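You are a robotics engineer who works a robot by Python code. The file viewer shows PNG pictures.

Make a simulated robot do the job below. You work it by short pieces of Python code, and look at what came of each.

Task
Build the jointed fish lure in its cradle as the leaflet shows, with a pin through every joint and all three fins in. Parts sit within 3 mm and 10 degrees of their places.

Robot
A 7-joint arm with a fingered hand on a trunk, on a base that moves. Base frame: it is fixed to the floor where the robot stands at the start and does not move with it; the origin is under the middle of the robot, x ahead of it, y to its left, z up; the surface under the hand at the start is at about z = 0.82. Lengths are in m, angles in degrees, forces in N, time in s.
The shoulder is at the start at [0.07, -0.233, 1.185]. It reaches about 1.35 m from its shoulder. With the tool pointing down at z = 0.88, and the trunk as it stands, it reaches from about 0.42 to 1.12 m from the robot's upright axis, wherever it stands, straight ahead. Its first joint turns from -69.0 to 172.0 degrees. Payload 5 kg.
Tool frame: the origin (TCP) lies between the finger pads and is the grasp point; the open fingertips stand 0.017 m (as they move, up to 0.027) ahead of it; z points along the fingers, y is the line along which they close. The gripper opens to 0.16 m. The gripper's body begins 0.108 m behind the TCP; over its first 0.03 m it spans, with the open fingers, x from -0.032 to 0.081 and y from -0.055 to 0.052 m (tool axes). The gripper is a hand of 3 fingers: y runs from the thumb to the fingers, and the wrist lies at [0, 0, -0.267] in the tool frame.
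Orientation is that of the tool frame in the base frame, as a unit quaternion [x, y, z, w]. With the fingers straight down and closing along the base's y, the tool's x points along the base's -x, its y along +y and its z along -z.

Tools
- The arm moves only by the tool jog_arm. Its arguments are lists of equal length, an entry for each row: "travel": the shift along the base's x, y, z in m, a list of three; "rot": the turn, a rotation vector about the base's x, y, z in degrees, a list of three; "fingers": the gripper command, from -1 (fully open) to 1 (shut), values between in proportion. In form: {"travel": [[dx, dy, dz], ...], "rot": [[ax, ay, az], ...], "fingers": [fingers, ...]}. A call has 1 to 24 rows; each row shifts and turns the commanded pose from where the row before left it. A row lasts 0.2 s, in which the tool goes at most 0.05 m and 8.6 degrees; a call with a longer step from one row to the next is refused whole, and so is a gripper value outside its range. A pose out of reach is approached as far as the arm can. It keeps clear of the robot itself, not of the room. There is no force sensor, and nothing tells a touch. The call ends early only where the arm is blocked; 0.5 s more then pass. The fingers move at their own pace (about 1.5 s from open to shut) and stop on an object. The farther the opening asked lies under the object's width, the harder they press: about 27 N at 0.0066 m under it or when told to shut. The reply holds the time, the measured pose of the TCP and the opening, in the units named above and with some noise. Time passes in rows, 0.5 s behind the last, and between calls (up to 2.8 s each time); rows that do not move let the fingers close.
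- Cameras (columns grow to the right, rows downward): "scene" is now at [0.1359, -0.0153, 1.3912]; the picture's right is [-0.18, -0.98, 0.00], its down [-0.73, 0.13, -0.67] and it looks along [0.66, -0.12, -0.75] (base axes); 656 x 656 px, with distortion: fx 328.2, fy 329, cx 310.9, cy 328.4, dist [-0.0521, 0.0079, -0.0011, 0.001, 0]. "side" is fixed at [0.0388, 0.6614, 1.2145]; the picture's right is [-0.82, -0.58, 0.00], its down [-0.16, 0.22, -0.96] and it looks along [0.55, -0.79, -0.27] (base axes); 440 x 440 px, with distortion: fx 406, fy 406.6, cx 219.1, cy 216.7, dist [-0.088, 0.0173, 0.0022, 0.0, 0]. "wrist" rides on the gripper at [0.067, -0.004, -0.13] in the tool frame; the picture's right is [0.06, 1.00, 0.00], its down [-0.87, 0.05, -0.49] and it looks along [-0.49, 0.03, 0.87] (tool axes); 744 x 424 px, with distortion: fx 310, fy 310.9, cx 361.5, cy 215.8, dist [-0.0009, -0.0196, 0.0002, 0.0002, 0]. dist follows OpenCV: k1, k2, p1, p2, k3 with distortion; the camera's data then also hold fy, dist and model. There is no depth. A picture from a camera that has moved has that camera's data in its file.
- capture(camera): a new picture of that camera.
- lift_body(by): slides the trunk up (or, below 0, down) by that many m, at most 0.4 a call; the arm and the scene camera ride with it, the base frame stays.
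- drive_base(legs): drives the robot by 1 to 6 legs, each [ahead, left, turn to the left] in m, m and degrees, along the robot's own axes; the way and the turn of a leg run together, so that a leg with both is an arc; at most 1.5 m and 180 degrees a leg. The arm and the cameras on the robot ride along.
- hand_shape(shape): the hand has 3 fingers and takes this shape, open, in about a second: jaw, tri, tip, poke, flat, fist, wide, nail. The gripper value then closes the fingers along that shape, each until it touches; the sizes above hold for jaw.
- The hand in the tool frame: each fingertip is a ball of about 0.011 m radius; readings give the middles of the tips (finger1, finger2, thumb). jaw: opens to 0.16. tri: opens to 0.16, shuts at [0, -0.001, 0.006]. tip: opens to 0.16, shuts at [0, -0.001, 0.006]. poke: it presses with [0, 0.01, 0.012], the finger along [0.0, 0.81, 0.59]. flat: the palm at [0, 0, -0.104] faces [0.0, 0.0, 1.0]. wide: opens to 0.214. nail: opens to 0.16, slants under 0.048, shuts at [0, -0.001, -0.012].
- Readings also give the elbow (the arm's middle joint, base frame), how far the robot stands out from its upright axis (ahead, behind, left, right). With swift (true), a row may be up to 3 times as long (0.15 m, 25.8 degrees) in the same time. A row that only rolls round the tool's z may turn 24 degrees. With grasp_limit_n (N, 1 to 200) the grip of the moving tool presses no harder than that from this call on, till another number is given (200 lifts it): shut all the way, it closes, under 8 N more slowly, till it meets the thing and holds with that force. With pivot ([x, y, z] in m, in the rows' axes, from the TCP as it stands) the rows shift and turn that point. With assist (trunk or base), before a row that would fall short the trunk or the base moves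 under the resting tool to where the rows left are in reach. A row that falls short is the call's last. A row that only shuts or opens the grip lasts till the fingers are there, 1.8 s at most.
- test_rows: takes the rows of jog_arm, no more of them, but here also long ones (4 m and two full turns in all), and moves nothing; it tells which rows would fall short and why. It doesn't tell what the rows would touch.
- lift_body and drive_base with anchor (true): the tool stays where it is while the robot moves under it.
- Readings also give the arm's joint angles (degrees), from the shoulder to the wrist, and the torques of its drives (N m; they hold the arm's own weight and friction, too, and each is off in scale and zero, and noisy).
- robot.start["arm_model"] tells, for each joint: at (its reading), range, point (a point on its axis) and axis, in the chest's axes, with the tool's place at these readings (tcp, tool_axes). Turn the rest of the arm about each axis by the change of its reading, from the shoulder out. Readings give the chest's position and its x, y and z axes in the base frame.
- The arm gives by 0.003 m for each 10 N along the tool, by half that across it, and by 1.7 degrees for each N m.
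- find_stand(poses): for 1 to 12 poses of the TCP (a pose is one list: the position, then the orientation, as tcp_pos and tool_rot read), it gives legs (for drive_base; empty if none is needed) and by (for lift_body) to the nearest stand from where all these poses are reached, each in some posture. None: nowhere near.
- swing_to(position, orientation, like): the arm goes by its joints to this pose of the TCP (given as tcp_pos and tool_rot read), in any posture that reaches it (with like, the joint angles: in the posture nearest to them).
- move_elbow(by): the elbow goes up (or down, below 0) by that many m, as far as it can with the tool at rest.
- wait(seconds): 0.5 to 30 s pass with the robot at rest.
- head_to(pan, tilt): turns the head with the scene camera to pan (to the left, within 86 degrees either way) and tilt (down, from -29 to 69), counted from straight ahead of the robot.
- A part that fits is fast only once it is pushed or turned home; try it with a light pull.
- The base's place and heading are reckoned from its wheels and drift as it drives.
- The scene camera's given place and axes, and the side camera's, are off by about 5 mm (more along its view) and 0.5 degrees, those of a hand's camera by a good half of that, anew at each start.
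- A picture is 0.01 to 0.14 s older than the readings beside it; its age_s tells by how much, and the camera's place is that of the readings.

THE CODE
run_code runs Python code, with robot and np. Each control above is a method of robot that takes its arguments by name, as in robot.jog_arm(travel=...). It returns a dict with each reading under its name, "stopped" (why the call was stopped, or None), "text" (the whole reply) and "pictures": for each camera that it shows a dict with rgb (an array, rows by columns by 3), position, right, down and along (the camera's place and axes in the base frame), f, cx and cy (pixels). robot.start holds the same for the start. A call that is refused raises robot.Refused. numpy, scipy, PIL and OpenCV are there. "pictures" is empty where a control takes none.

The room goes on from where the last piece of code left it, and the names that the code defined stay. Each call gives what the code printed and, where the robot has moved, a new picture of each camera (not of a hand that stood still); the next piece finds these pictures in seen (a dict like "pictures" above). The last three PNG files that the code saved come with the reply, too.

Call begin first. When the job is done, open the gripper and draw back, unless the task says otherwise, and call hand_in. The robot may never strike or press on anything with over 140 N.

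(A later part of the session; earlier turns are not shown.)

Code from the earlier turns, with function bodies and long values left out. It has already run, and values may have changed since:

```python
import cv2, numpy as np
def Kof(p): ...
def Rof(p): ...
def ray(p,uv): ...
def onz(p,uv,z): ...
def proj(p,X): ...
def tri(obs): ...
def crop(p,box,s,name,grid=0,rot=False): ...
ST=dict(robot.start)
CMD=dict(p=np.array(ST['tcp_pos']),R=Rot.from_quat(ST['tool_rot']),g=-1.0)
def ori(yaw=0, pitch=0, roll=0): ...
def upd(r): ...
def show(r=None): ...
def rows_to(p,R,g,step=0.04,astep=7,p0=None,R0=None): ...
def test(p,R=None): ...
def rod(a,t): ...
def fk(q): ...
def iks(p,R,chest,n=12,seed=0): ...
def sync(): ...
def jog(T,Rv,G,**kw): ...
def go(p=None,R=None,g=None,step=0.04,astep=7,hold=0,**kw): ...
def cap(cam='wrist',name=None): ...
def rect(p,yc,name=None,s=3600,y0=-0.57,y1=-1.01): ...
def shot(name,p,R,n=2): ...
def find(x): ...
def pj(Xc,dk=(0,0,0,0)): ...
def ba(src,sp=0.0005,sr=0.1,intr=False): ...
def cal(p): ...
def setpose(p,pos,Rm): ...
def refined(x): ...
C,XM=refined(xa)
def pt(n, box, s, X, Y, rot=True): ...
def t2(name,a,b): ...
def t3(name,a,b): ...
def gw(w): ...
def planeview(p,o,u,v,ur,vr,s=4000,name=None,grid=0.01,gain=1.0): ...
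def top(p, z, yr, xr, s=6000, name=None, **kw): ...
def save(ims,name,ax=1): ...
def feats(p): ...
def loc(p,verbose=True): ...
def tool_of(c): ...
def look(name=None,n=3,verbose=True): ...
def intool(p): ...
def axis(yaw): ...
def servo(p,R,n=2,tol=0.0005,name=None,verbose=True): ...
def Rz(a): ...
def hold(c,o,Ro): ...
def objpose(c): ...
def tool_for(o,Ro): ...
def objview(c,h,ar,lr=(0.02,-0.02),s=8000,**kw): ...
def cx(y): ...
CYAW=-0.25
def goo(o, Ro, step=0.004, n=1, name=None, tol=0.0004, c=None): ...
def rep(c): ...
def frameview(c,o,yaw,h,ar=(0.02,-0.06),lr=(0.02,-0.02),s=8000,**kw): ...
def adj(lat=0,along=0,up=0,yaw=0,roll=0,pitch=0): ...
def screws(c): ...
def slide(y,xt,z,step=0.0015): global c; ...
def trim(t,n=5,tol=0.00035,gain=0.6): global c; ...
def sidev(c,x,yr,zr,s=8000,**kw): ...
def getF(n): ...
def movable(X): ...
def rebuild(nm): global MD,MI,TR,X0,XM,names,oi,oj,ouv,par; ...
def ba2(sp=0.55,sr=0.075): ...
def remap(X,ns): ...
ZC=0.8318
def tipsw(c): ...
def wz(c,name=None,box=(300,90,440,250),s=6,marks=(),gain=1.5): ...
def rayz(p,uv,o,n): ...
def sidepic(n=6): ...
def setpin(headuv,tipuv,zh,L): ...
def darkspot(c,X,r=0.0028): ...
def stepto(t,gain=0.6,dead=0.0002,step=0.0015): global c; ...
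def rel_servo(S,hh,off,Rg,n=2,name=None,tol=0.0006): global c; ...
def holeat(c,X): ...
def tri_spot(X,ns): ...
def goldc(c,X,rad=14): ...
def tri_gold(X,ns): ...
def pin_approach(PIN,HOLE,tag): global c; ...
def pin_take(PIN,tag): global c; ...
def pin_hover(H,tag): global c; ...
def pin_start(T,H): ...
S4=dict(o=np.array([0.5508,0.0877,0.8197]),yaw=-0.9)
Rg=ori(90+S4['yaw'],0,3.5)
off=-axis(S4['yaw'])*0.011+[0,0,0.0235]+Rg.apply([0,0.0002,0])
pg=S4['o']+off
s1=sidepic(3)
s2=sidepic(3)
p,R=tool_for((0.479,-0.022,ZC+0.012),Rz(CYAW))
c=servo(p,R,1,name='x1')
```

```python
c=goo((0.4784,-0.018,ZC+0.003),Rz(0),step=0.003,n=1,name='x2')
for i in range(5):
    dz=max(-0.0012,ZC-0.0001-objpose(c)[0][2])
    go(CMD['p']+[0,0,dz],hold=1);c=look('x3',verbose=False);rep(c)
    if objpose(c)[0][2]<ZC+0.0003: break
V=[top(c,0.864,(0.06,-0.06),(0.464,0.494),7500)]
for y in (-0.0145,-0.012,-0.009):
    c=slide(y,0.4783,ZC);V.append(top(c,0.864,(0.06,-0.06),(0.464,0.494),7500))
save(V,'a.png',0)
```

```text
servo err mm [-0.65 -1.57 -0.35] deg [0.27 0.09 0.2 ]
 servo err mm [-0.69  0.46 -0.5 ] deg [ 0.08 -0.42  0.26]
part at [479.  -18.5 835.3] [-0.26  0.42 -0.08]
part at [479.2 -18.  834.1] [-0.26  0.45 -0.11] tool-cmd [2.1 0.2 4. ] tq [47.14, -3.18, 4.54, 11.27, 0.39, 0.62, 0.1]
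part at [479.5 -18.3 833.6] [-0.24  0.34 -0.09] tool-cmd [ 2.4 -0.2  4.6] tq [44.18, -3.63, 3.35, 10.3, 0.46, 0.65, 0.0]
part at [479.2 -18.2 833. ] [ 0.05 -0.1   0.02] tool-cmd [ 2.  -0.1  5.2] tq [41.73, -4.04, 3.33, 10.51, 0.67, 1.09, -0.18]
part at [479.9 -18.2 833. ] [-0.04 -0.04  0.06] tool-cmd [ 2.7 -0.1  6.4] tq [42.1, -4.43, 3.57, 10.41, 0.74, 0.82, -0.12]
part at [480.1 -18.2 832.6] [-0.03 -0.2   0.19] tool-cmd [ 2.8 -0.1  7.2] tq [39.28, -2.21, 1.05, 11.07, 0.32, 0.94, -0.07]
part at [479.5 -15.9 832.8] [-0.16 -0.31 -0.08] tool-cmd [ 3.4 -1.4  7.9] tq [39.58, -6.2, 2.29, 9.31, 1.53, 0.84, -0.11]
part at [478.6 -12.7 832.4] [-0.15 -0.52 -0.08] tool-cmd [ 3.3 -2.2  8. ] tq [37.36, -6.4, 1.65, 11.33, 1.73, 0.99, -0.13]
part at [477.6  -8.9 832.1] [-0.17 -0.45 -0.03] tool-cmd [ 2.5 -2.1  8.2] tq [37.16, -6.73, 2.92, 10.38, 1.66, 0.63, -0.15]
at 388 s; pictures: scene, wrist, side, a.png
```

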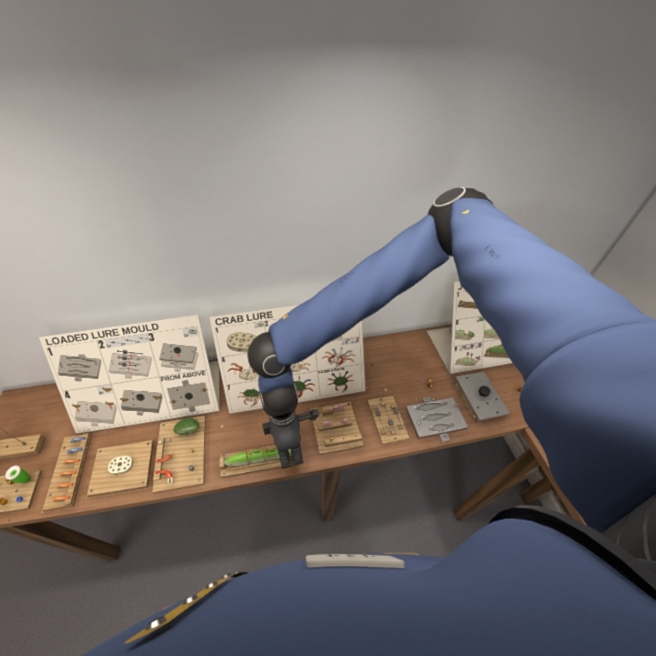

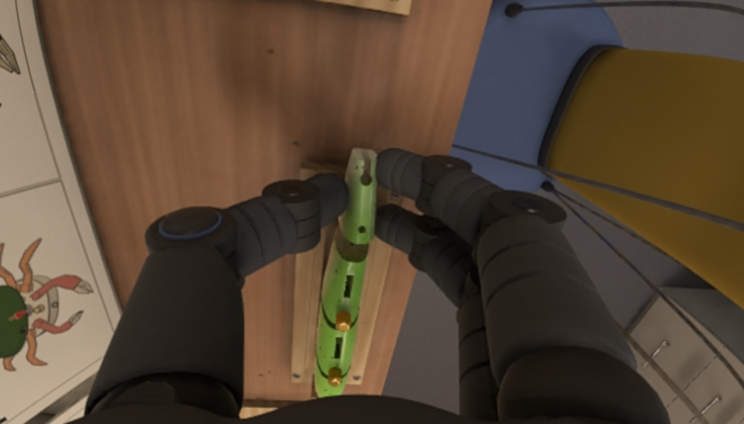

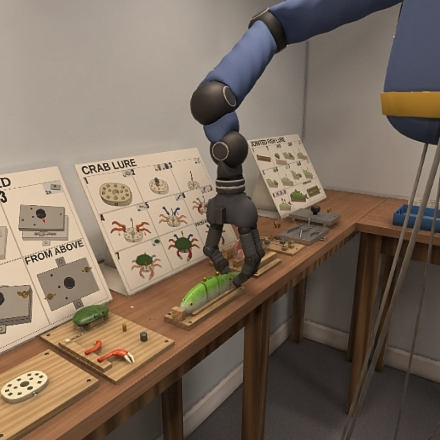

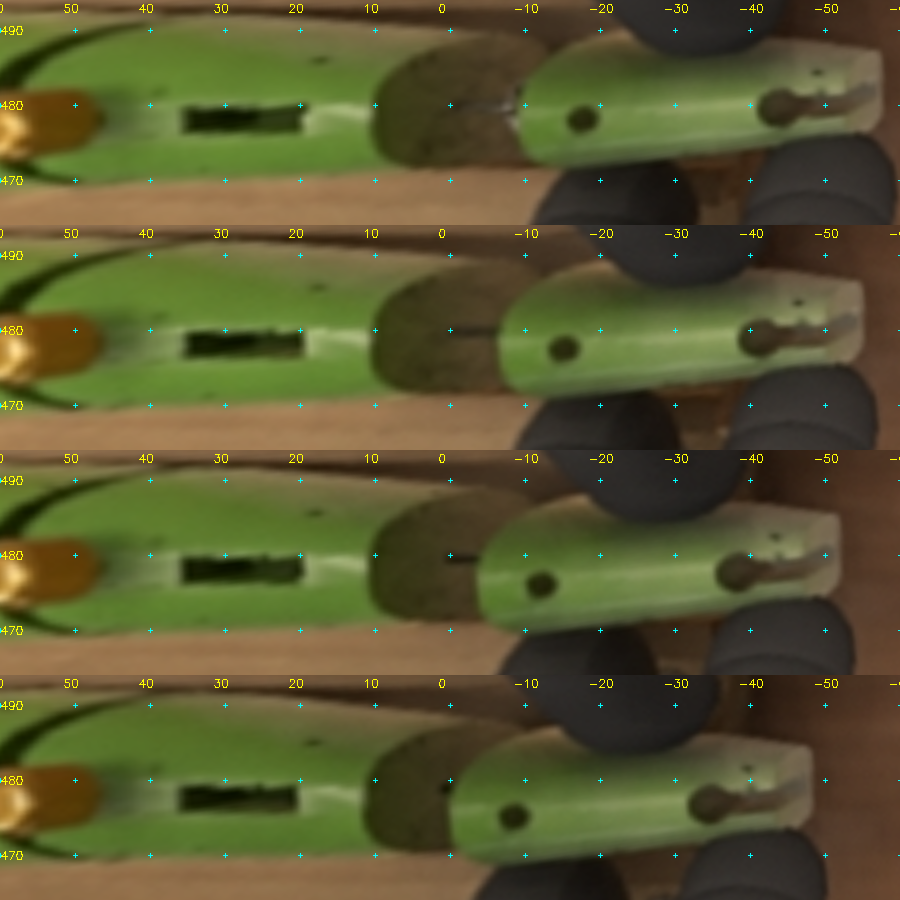

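```python
print(ST['fingertips']);print((tipsw(c)*1000).round(1))
s1=sidepic(6);C['x4']=c
go(CMD['p']+[0,0,0.002],hold=1);c=look('x5',verbose=False);rep(c);print(ST['fingertips'])
go(CMD['p']+[0,-0.011,0.0005],step=0.002,hold=1);c=look('x6',verbose=False);rep(c);print(ST['fingertips'])
go(CMD['p']+[0,0,0.004],hold=1);c=look('x7',verbose=False);rep(c);print(ST['fingertips'])
s2=sidepic(6)
save([np.clip(crop(s,(195,245,260,310),11,None)*1.4,0,255).astype(np.uint8) for s in (s1,s2)],'a.png')
save([np.hstack([objview(C[n],0.032,(0.02,-0.05),s=8000),top(C[n],0.868,(0.06,-0.04),(0.459,0.499),8000)[:320]]) for n in ('x1','x4','x5','x7')],'b.png',0)
```

```text
[[0.0151, 0.016, 0.0049], [-0.0155, 0.0166, 0.0059], [0.0, -0.0174, 0.0029]]
[[461.8 -35.7 852.1]
 [458.9  -5.3 851. ]
 [494.1 -18.2 852.2]]
part at [477.2  -7.6 832.6] [-0.17 -0.31 -0.16] tool-cmd [ 2.1 -0.7  6.6] tq [40.17, -5.8, 3.47, 10.2, 1.53, 0.68, -0.04]
[[0.0151, 0.016, 0.0049], [-0.0155, 0.0166, 0.0059], [-0.0005, -0.0166, 0.0044]]
part at [477.5 -16.4 833.2] [0.1  0.03 0.3 ] tool-cmd [2.6 1.3 6.7] tq [42.3, -1.17, 1.1, 10.49, -0.2, 0.66, 0.03]
[[0.0151, 0.016, 0.0049], [-0.0155, 0.0166, 0.0059], [-0.0005, -0.0166, 0.0044]]
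part at [477.2 -18.8 835. ] [0.02 0.21 0.1 ] tool-cmd [ 2.4 -1.1  4.5] tq [45.82, -4.3, 3.74, 11.17, 0.32, 0.68, 0.01]
[[0.015, 0.0156, 0.0061], [-0.015, 0.0162, 0.0057], [0.0002, -0.0184, 0.0042]]
at 391 s; pictures: scene, wrist, side, a.png, b.png
```

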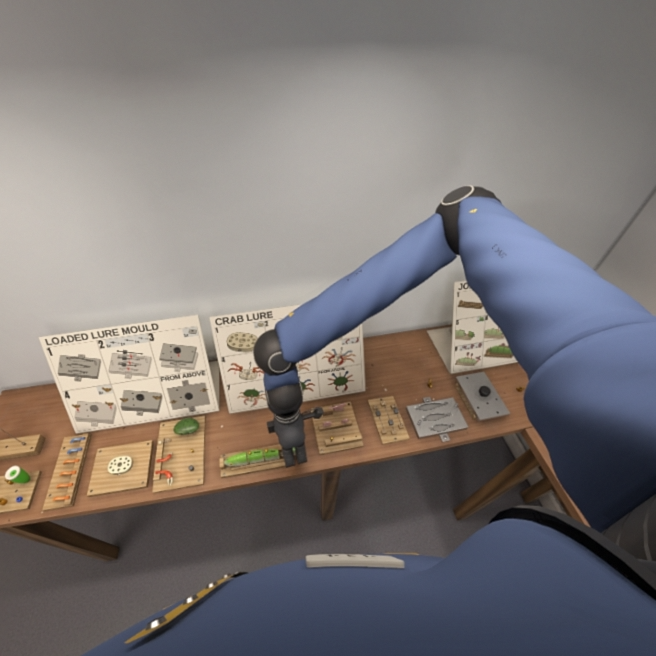

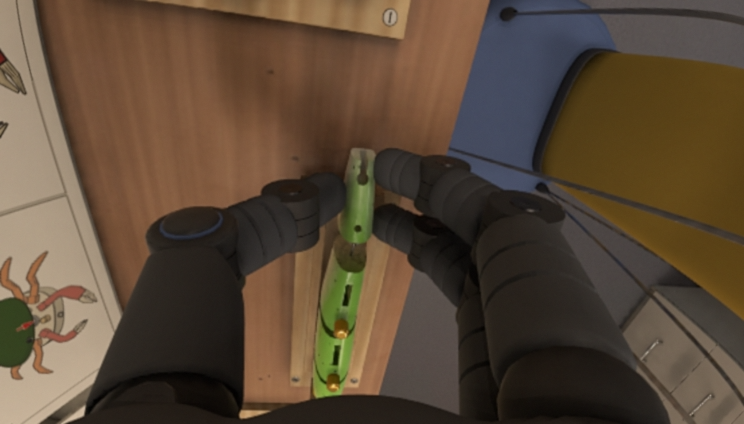

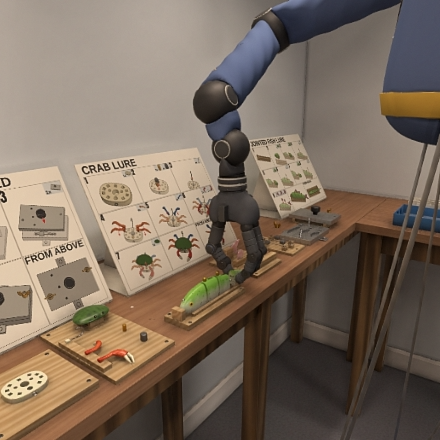

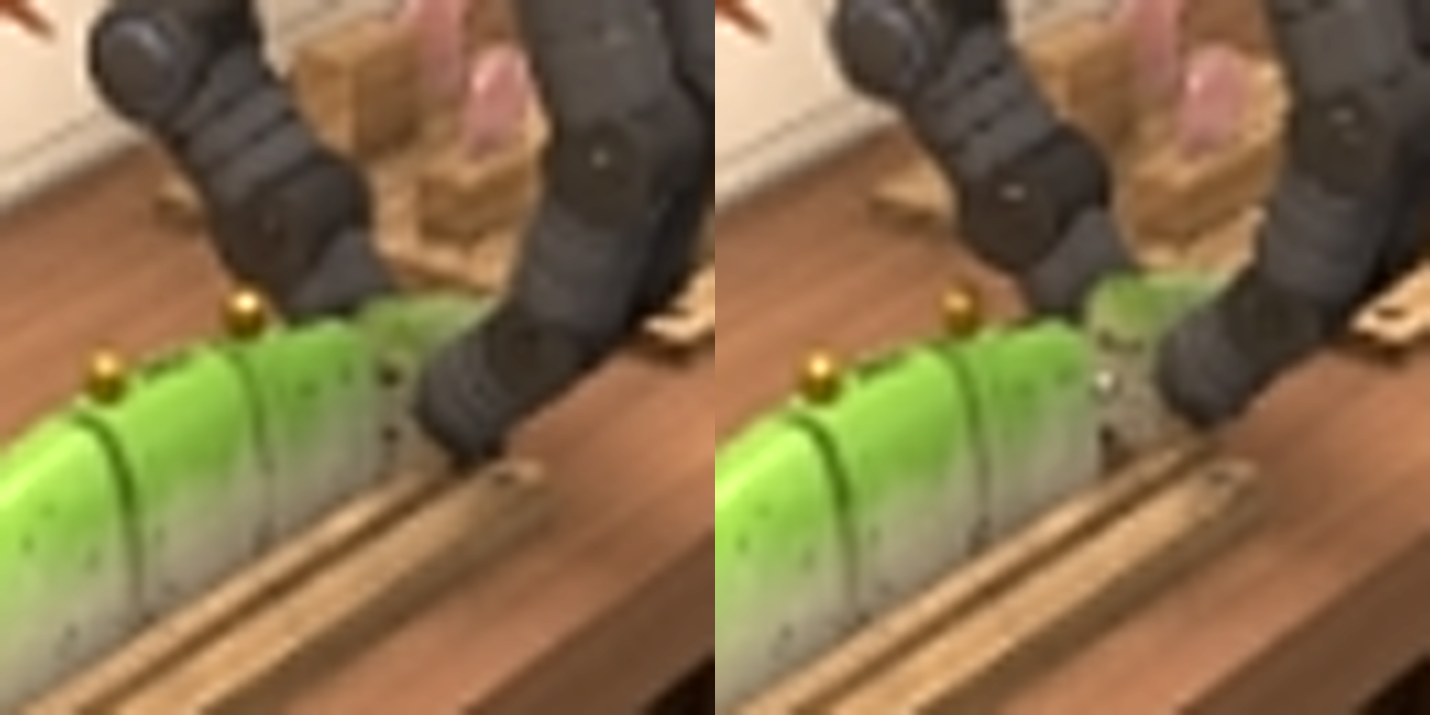

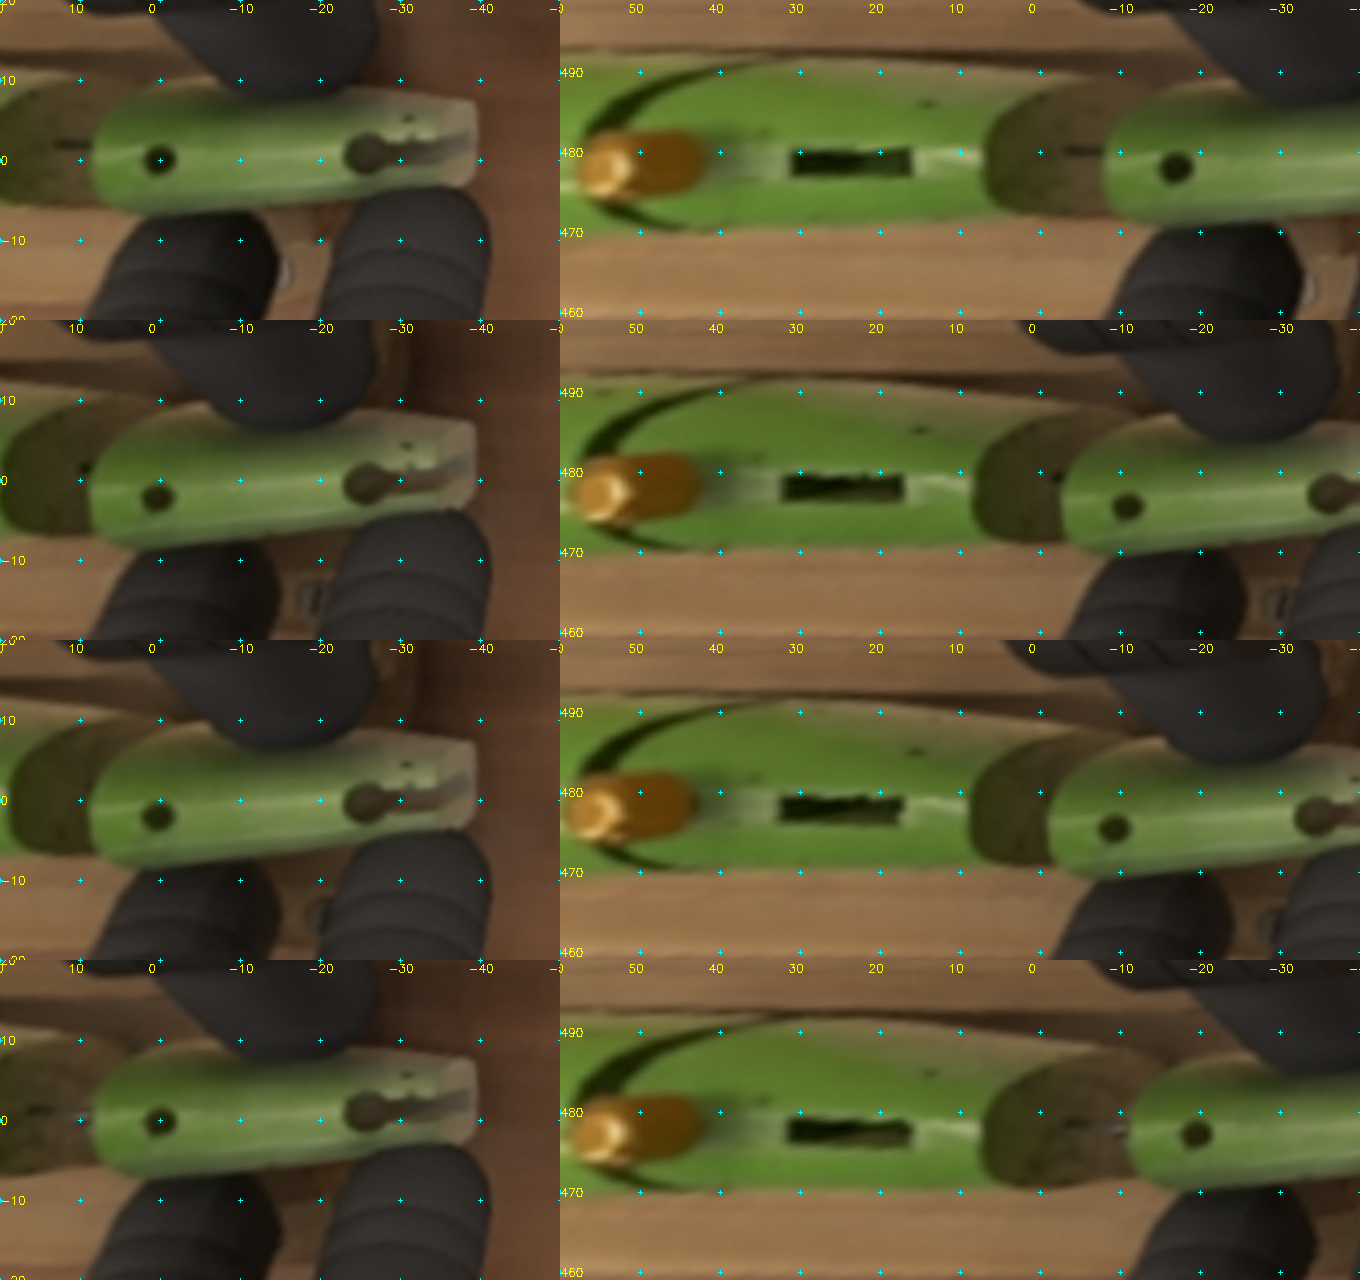

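```python
go(CMD['p']+[0,-0.006,0.003],step=0.003);go(CMD['p']+[0,-0.005,0.04],step=0.01)
S4=dict(o=np.array([0.560,-0.035,0.8197]),yaw=0.)
p,R=tool_for(S4['o']+[0,0,0.05],Rz(0));go(p,R,step=0.02)
p,R=tool_for(S4['o']+[0,0,0.01],Rz(0));go(p,R,step=0.01,hold=1);c=look(verbose=False);rep(c)
for h in (0.004,0.002,0.001,0.0002):
    stepto(S4['o']+[0,0,h],gain=0.3)
print(ST['fingertips'])
```

```text
part at [560.4 -34.2 831.1] [ 0.01 -0.1  -0.09] tool-cmd [0.3 0.9 1.4] tq [50.51, -2.93, 3.67, 10.68, 0.42, 0.43, 0.16]
part at [561.3 -34.9 825.4] [ 0.   -0.19 -0.12] tool-cmd [1.4 0.4 3.1] tq [48.37, -2.87, 4.28, 10.07, 0.33, 0.48, -0.33]
part at [561.6 -34.  822.4] [-0.   -0.15 -0.06] tool-cmd [2.  1.3 3.7] tq [48.82, -4.1, 4.4, 9.95, 0.33, 0.56, 0.08]
part at [560.9 -35.1 819.6] [-0.01 -0.2  -0.03] tool-cmd [1.8 0.5 2.6] tq [48.09, -2.81, 5.46, 10.23, 0.46, 0.54, -0.09]
part at [560.9 -35.1 819.7] [-0.01 -0.22 -0.03] tool-cmd [2.1 0.5 2.4] tq [49.25, -3.73, 4.42, 10.11, 0.22, 0.68, 0.05]
[[0.0148, 0.0161, 0.0081], [-0.0149, 0.0171, 0.0069], [0.0001, -0.0175, 0.0038]]
at 401 s; pictures: scene, wrist, side
```

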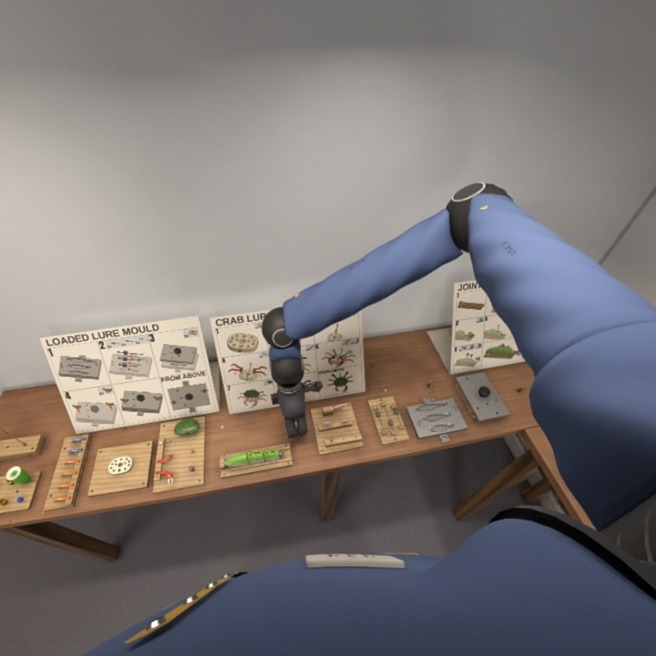

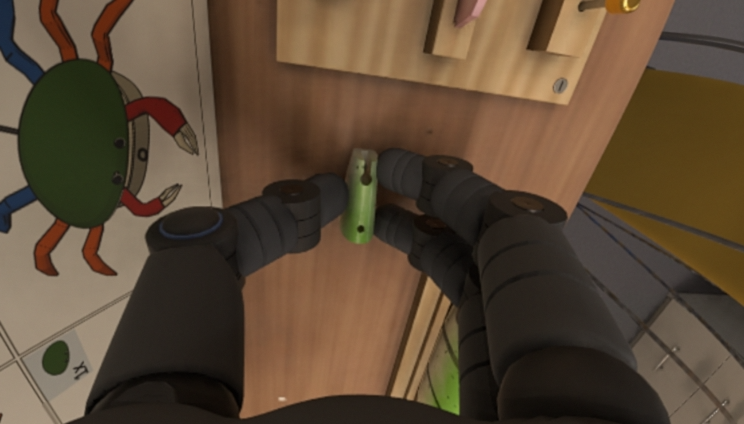

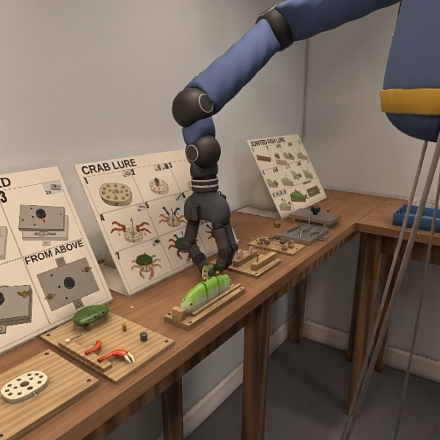

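```python
go(g=gw(0.02),hold=1);go(g=gw(0.03),hold=1);c=look('y0')
h=darkspot(c,S4['o']+[0.001,0,0.032]);k=darkspot(c,S4['o']+[0.001,-0.023,0.025],r=0.0036);print(h,k)
S4['o']=h-[0,0,0.032];S4['yaw']=float(np.degrees(np.arctan2(-(h-k)[0],(h-k)[1])));print(S4)
Rg=ori(90+S4['yaw']+3.5,6,3)
pg=S4['o']-axis(S4['yaw'])*0.0095+[0,0,0.0238]-Rg.apply([0,-0.0003,0.005])
go(CMD['p']+pg-c['T']+[0,0,0.002],Rg,step=0.003,astep=2,hold=1);c=servo(pg,Rg,2,name='y1');print((tipsw(c)-S4['o'])*1000)
save([np.hstack([frameview(C[n],S4['o'],S4['yaw'],hh,ar=(0.02,-0.045),s=9000) for hh in (0.032,0.025)]) for n in ('y0','y1')],'a.png',0)
```

```text
loc n 44 inl 22 sd [0.17 0.14 0.09] tool [ 0.5605 -0.0454  0.8436] ypr [94.36 -0.18  3.41] -cmd mm [2.3 0.8 2.5]
[ 0.5602 -0.0349  0.8517] [ 0.5603 -0.0584  0.8447]
{'o': array([ 0.5602, -0.0349,  0.8197]), 'yaw': 0.18823073081471203}
 servo err mm [-0.13 -0.12 -2.28] deg [-0.02  0.24  0.19]
 servo err mm [-0.06  1.   -1.27] deg [-0.06  0.22  0.17]
 servo err mm [0.74 0.22 0.11] deg [-0.07  0.13 -0.31]
[[-25.3714 -26.7523  22.5667]
 [-28.2064   3.2137  25.192 ]
 [ 26.0313  -7.9388  22.7351]]
at 405 s; pictures: scene, wrist, side, a.png
```

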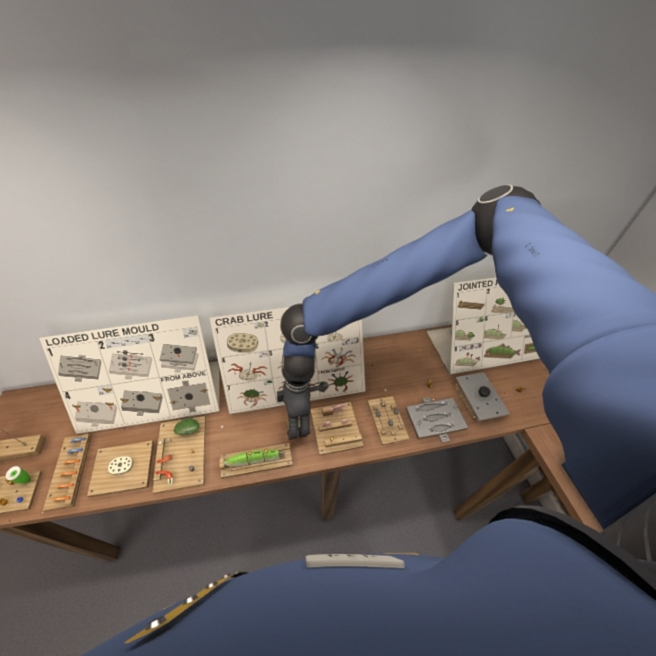

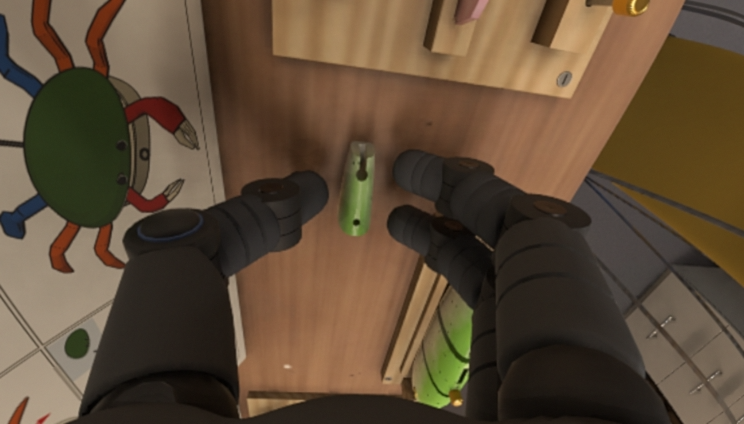

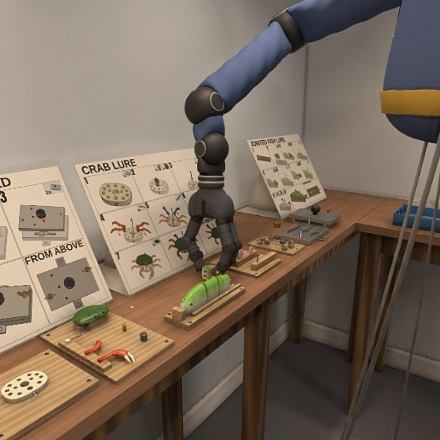

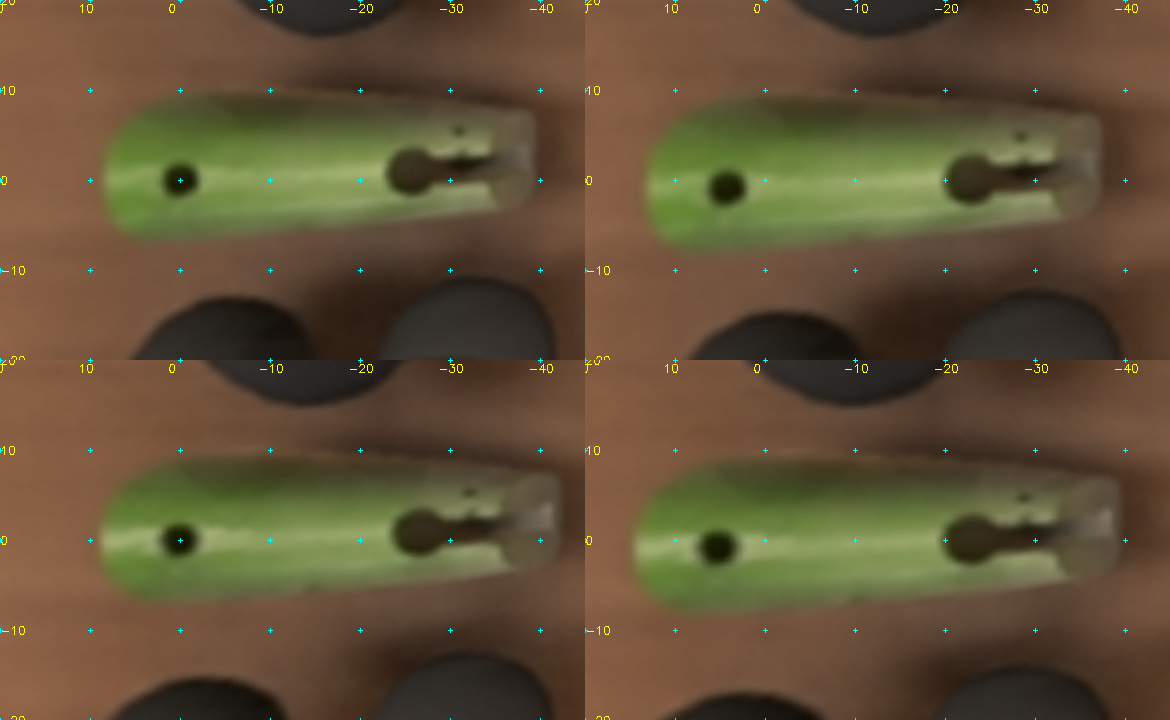

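```python
go(CMD['p']+[0.0006,0.0012,0.0],hold=1);c=look('y2')
go(g=gw(0.02),hold=1,grasp_limit_n=6);print(ST['grip_width'],ST['fingertips'])
go(g=gw(0.004),hold=3,grasp_limit_n=6);print(ST['grip_width'],ST['fingertips'])
c=look('y3');print((tipsw(c)-S4['o'])*1000)
go(CMD['p']+[0,0,0.008],step=0.003,hold=1);c=look('y4')
hold(C['y2'],S4['o'],Rz(S4['yaw']))
save([np.hstack([objview(C[n],h,(0.02,-0.045),s=10000) for h in (0.032,0.025)]) for n in ('y2','y3','y4')],'a.png',0)
```

```text
loc n 42 inl 15 sd [0.17 0.1  0.11] tool [ 0.561  -0.0439  0.8481] ypr [94.01  6.09  2.85] -cmd mm [ 2.7 -0.1  2.9]
0.0206 [[0.0147, 0.0206, 0.0063], [-0.0159, 0.0209, 0.0065], [-0.0001, -0.0219, 0.0044]]
0.0121 [[0.0151, 0.0168, 0.0062], [-0.015, 0.0157, 0.0059], [0.0003, -0.016, 0.0047]]
loc n 37 inl 17 sd [0.17 0.1  0.11] tool [ 0.5608 -0.0439  0.8481] ypr [94.02  6.11  2.82] -cmd mm [ 2.4 -0.2  2.9]
[[-15.4604 -24.6667  21.4149]
 [-16.4463   5.241   24.8604]
 [ 16.2603  -7.6725  22.8743]]
loc n 36 inl 16 sd [0.17 0.13 0.18] tool [ 0.5603 -0.0427  0.8564] ypr [94.04  6.07  2.91] -cmd mm [1.9 1.  3.3]
at 409 s; pictures: scene, wrist, side, a.png
```

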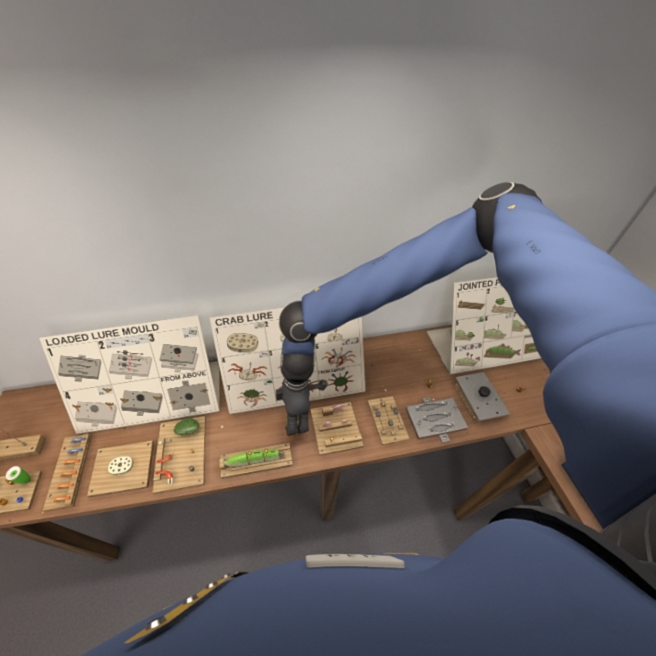

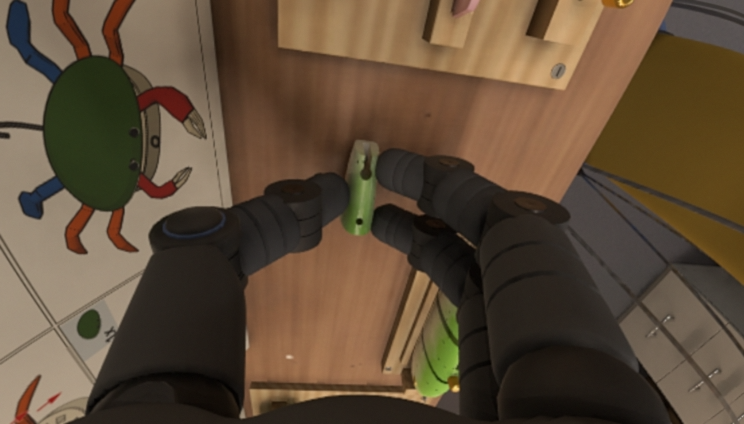

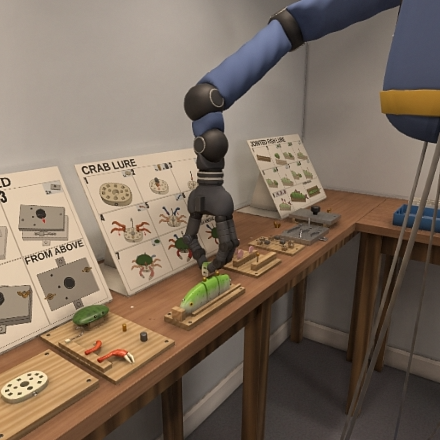

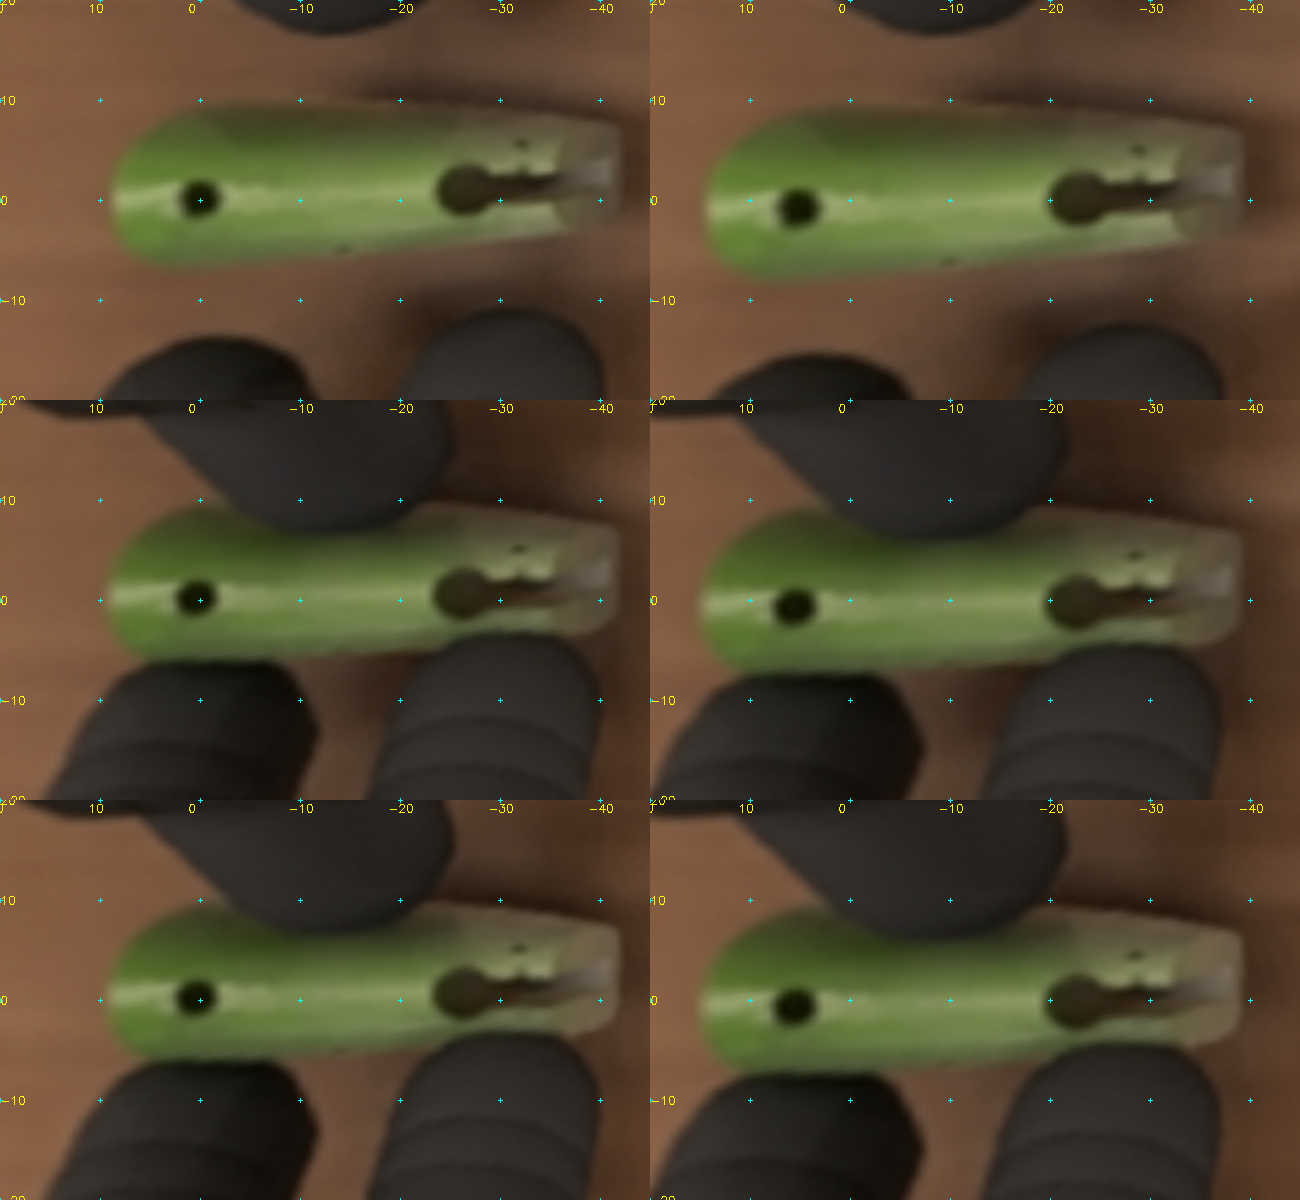

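```python
adj(lat=0.2,along=0.4,yaw=-0.8)
go((0.555,-0.03,0.92),step=0.012,hold=1);c=look('z0')
go((0.51,0.03,0.945),step=0.015,hold=1);c=look('z1')
p,R=tool_for((0.478,-0.024,ZC+0.06),Rz(0));go(p,R,step=0.02,hold=1)
p,R=tool_for((0.478,-0.021,ZC+0.010),Rz(0));go(p,R,step=0.01,hold=1);c=servo(p,R,1,name='z2');rep(c)
for h in (0.005,0.003,0.002,0.001,0.0002):
    stepto(np.array([0.4778,-0.018,ZC+h]),gain=0.4)
    if ST['joint torques'][0]<43.5: break
C['z3']=c
save([np.hstack([top(C[n],0.852,(0.03,-0.03),(0.464,0.494),7000) for n in ('z0','z1','z3')]),np.hstack([objview(c,h,(0.02,-0.05),s=9000)[:,:630] for h in (0.032,0.025)])],'a.png',0)
```

```text
loc n 186 inl 117 sd [0.11 0.07 0.07] tool [ 0.5564 -0.0308  0.9237] ypr [93.96  5.87  3.41] -cmd mm [ 1.4 -0.8  3.7]
loc n 303 inl 234 sd [0.13 0.08 0.11] tool [0.5118 0.0302 0.9485] ypr [93.93  5.89  3.4 ] -cmd mm [1.8 0.2 3.5]
 servo err mm [-0.26 -1.13 -3.38] deg [-0.13  0.23  0.09]
 servo err mm [-0.09  0.81 -1.13] deg [-0.16  0.3   0.09]
part at [478.3 -21.7 843. ] [-0.09 -0.3   0.16] tool-cmd [0.3 0.1 3.8] tq [44.32, -3.27, 4.82, 11.96, 0.79, 0.73, -0.08]
part at [480.1 -19.5 837.6] [-0.06 -0.3   0.12] tool-cmd [2.4 0.9 4.6] tq [44.24, -2.41, 4.2, 10.99, 0.77, 0.74, -0.28]
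part at [479.1 -20.1 835.5] [-0.09 -0.29  0.15] tool-cmd [ 2.2 -0.3  5.3] tq [46.51, -3.96, 3.63, 12.84, 0.65, 0.58, 0.0]
part at [478.9 -19.6 832.6] [-0.07 -0.32  0.1 ] tool-cmd [ 2.6 -0.6  4.2] tq [46.63, -1.68, 3.68, 11.57, 0.69, 0.57, -0.05]
part at [478.2 -18.  832.9] [-0.09 -0.27  0.1 ] tool-cmd [2.3 0.3 4.3] tq [45.92, -2.05, 3.59, 11.48, 0.49, 0.78, -0.07]
part at [478.7 -17.7 831.5] [-0.06 -0.35  0.2 ] tool-cmd [2.9 0.6 3.8] tq [46.4, -1.67, 5.16, 12.47, 0.55, 0.69, 0.04]
at 421 s; pictures: scene, wrist, side, a.png
```

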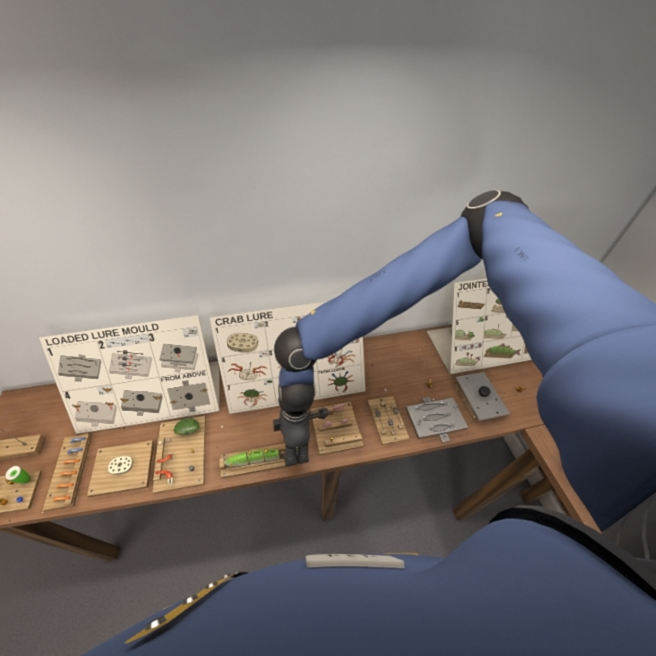

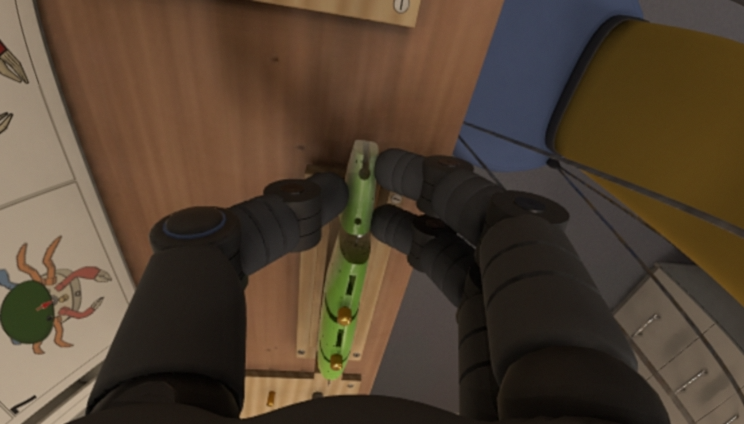

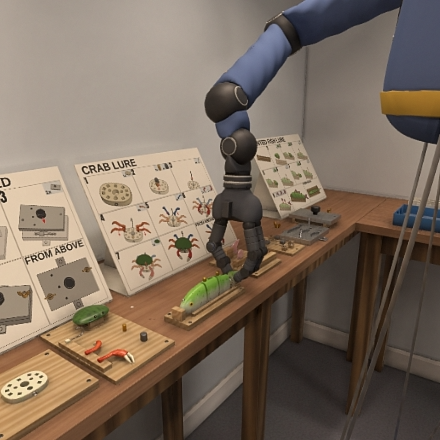

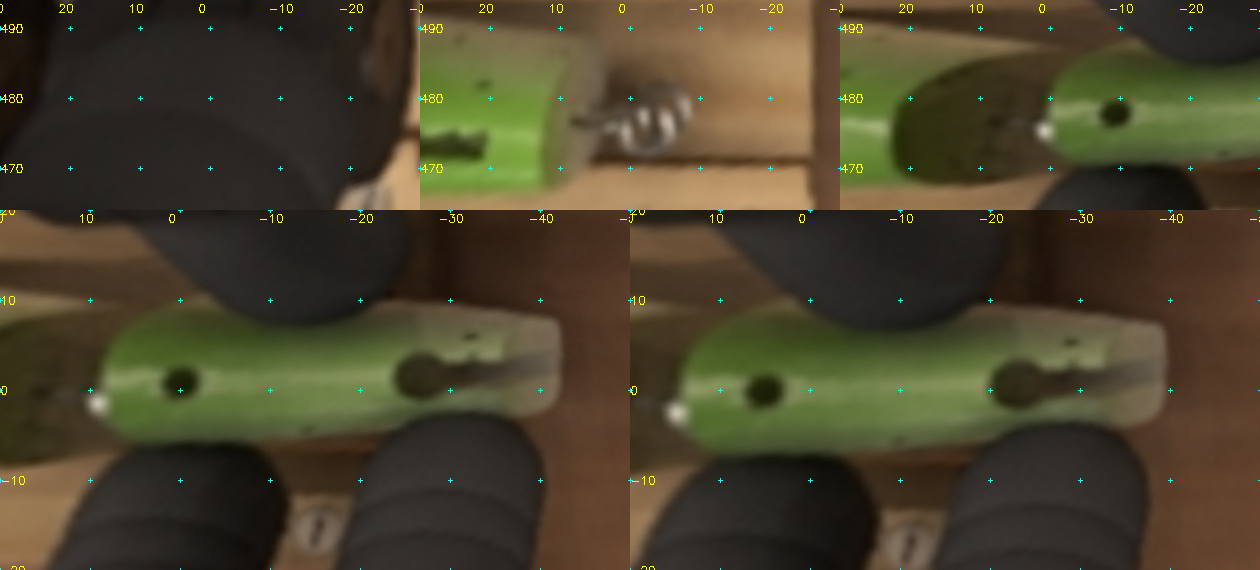

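```python
adj(lat=0.5)
go(CMD['p']+[-0.003,0,0.0005],step=0.0015,hold=1);c=look(verbose=False);rep(c)
V=[]
for y in (-0.0155,-0.013,-0.0105,-0.008,-0.0055):
    o,_=objpose(c);go(CMD['p']+[0.4*(0.4761-o[0]),y-o[1],np.clip(0.5*(ZC+0.0002-o[2]),-.0004,.0004)],step=0.0013,hold=1);c=look(n=2,verbose=False);rep(c)
    V.append(top(c,0.866,(0.06,-0.06),(0.464,0.494),7000))
    if ST['joint torques'][0]<42: break
save(V,'a.png',0)
```

```text
part at [475.1 -17.4 832.8] [-0.13 -0.37  0.18] tool-cmd [1.8 0.9 4.6] tq [44.36, -3.48, 3.85, 11.94, 0.6, 0.67, -0.04]
part at [474.6 -15.8 831.9] [-0.16 -0.36  0.14] tool-cmd [1.  0.6 4.1] tq [43.79, -2.97, 2.59, 12.35, 0.66, 0.91, -0.15]
part at [475.9 -13.2 831.7] [-0.07 -0.35  0.2 ] tool-cmd [1.7 0.3 3.9] tq [44.53, -3.37, 3.99, 11.39, 0.49, 0.7, -0.07]
part at [476.5 -10.8 832. ] [-0.1  -0.28  0.12] tool-cmd [2.2 0.1 4. ] tq [45.65, -2.23, 3.31, 12.67, 0.63, 0.46, 0.0]
part at [475.9  -8.3 831.6] [-0.13 -0.38  0.19] tool-cmd [ 1.7 -0.3  3.6] tq [44.81, -3.44, 4.12, 11.26, 0.69, 0.59, 0.02]
part at [475.7  -5.4 831.7] [-0.14 -0.39  0.18] tool-cmd [ 1.5 -0.1  3.5] tq [45.42, -3.49, 4.86, 10.24, 0.56, 0.78, -0.06]
at 426 s; pictures: scene, wrist, side, a.png
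```

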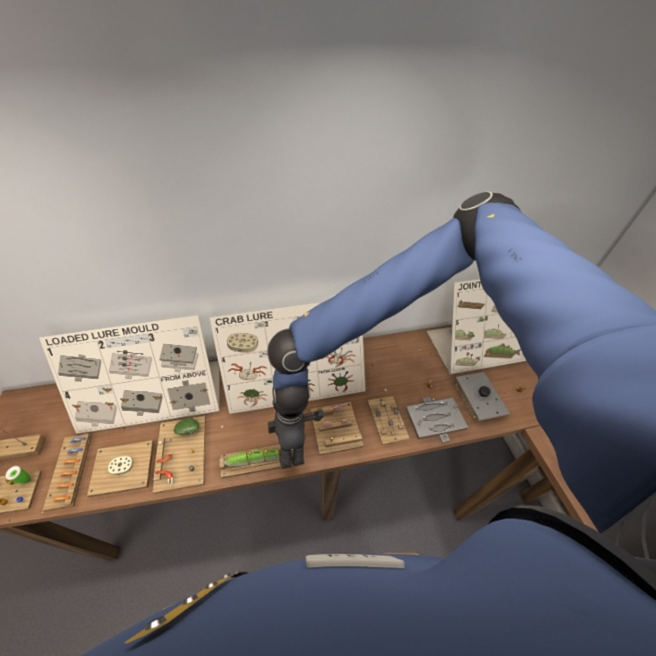

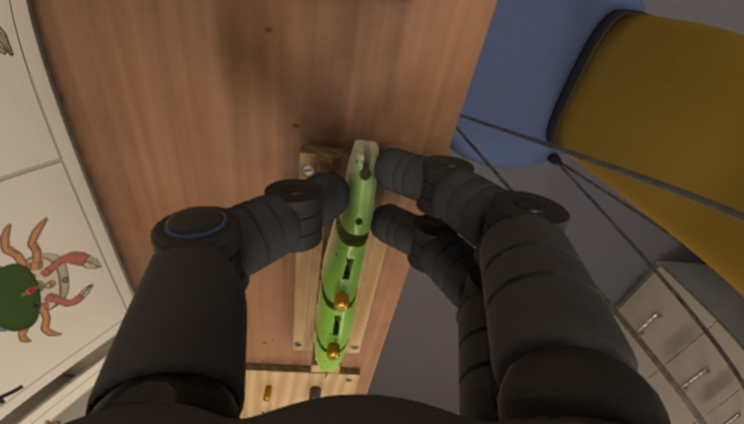

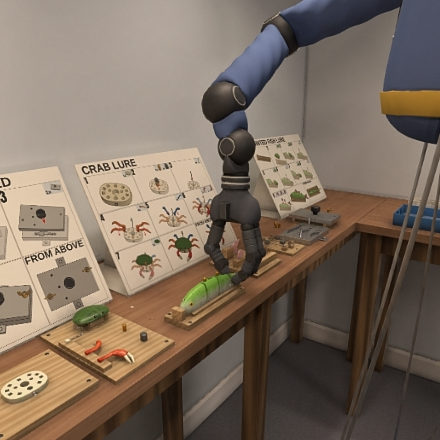

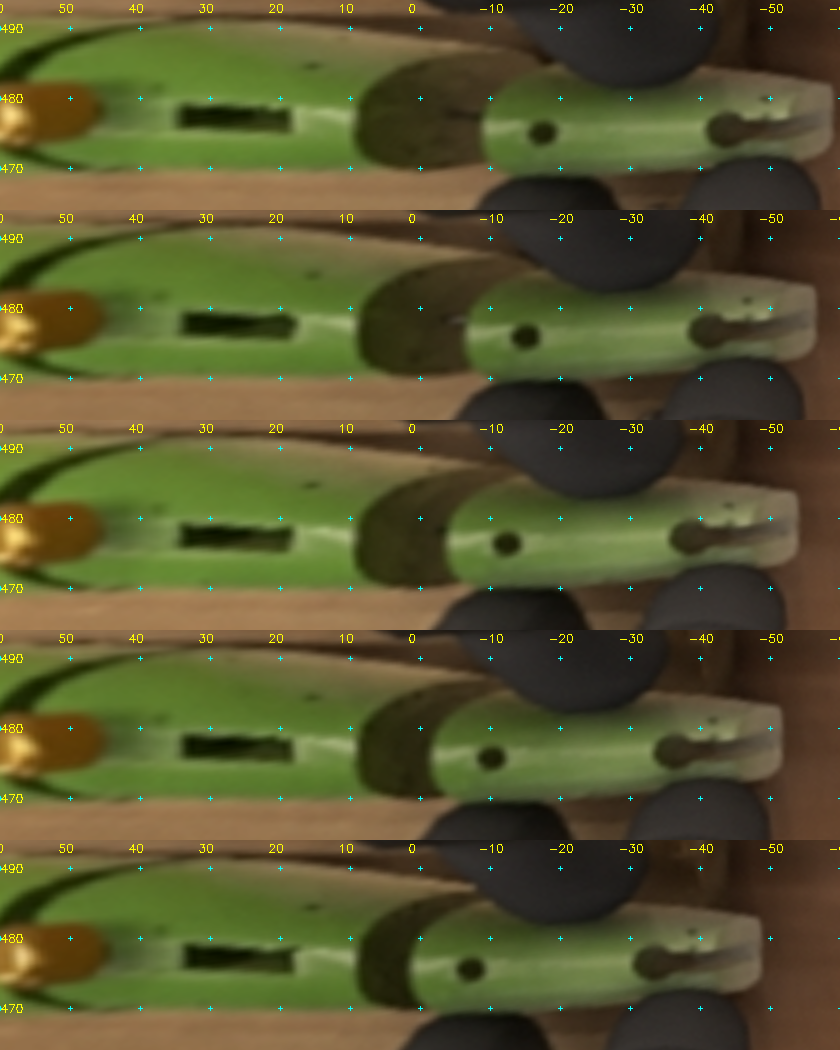

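```python
V=[]
for x,y in ((0.4765,-0.003),(0.4783,-0.0028),(0.480,-0.0028)):
    o,_=objpose(c);go(CMD['p']+[0.85*(x-o[0]),0.8*(y-o[1]),np.clip(0.5*(ZC+0.0002-o[2]),-.0004,.0004)],step=0.001,hold=1);c=look(n=2,verbose=False);rep(c)
    V.append(top(c,0.866,(0.10,-0.06),(0.464,0.494),8000))
save(V,'a.png',0);holeat(c,objpose(c)[0]+[0,0,0.032]);
```

```text
part at [476.2  -3.8 832. ] [-0.11 -0.29  0.14] tool-cmd [ 1.4 -0.5  3.6] tq [45.98, -3.0, 4.97, 10.31, 0.53, 0.63, -0.01]
part at [477.8  -2.8 831.9] [-0.12 -0.31  0.14] tool-cmd [ 1.2 -0.3  3.6] tq [45.33, -1.34, 5.53, 11.55, 0.81, 0.66, -0.1]
part at [479.5  -3.3 831.9] [-0.11 -0.28  0.15] tool-cmd [ 1.1 -0.8  3.6] tq [46.36, -3.65, 4.43, 10.77, 0.61, 0.66, 0.04]
  hole [479.1  -3.4 863.9]
at 428 s; pictures: scene, wrist, side, a.png
```

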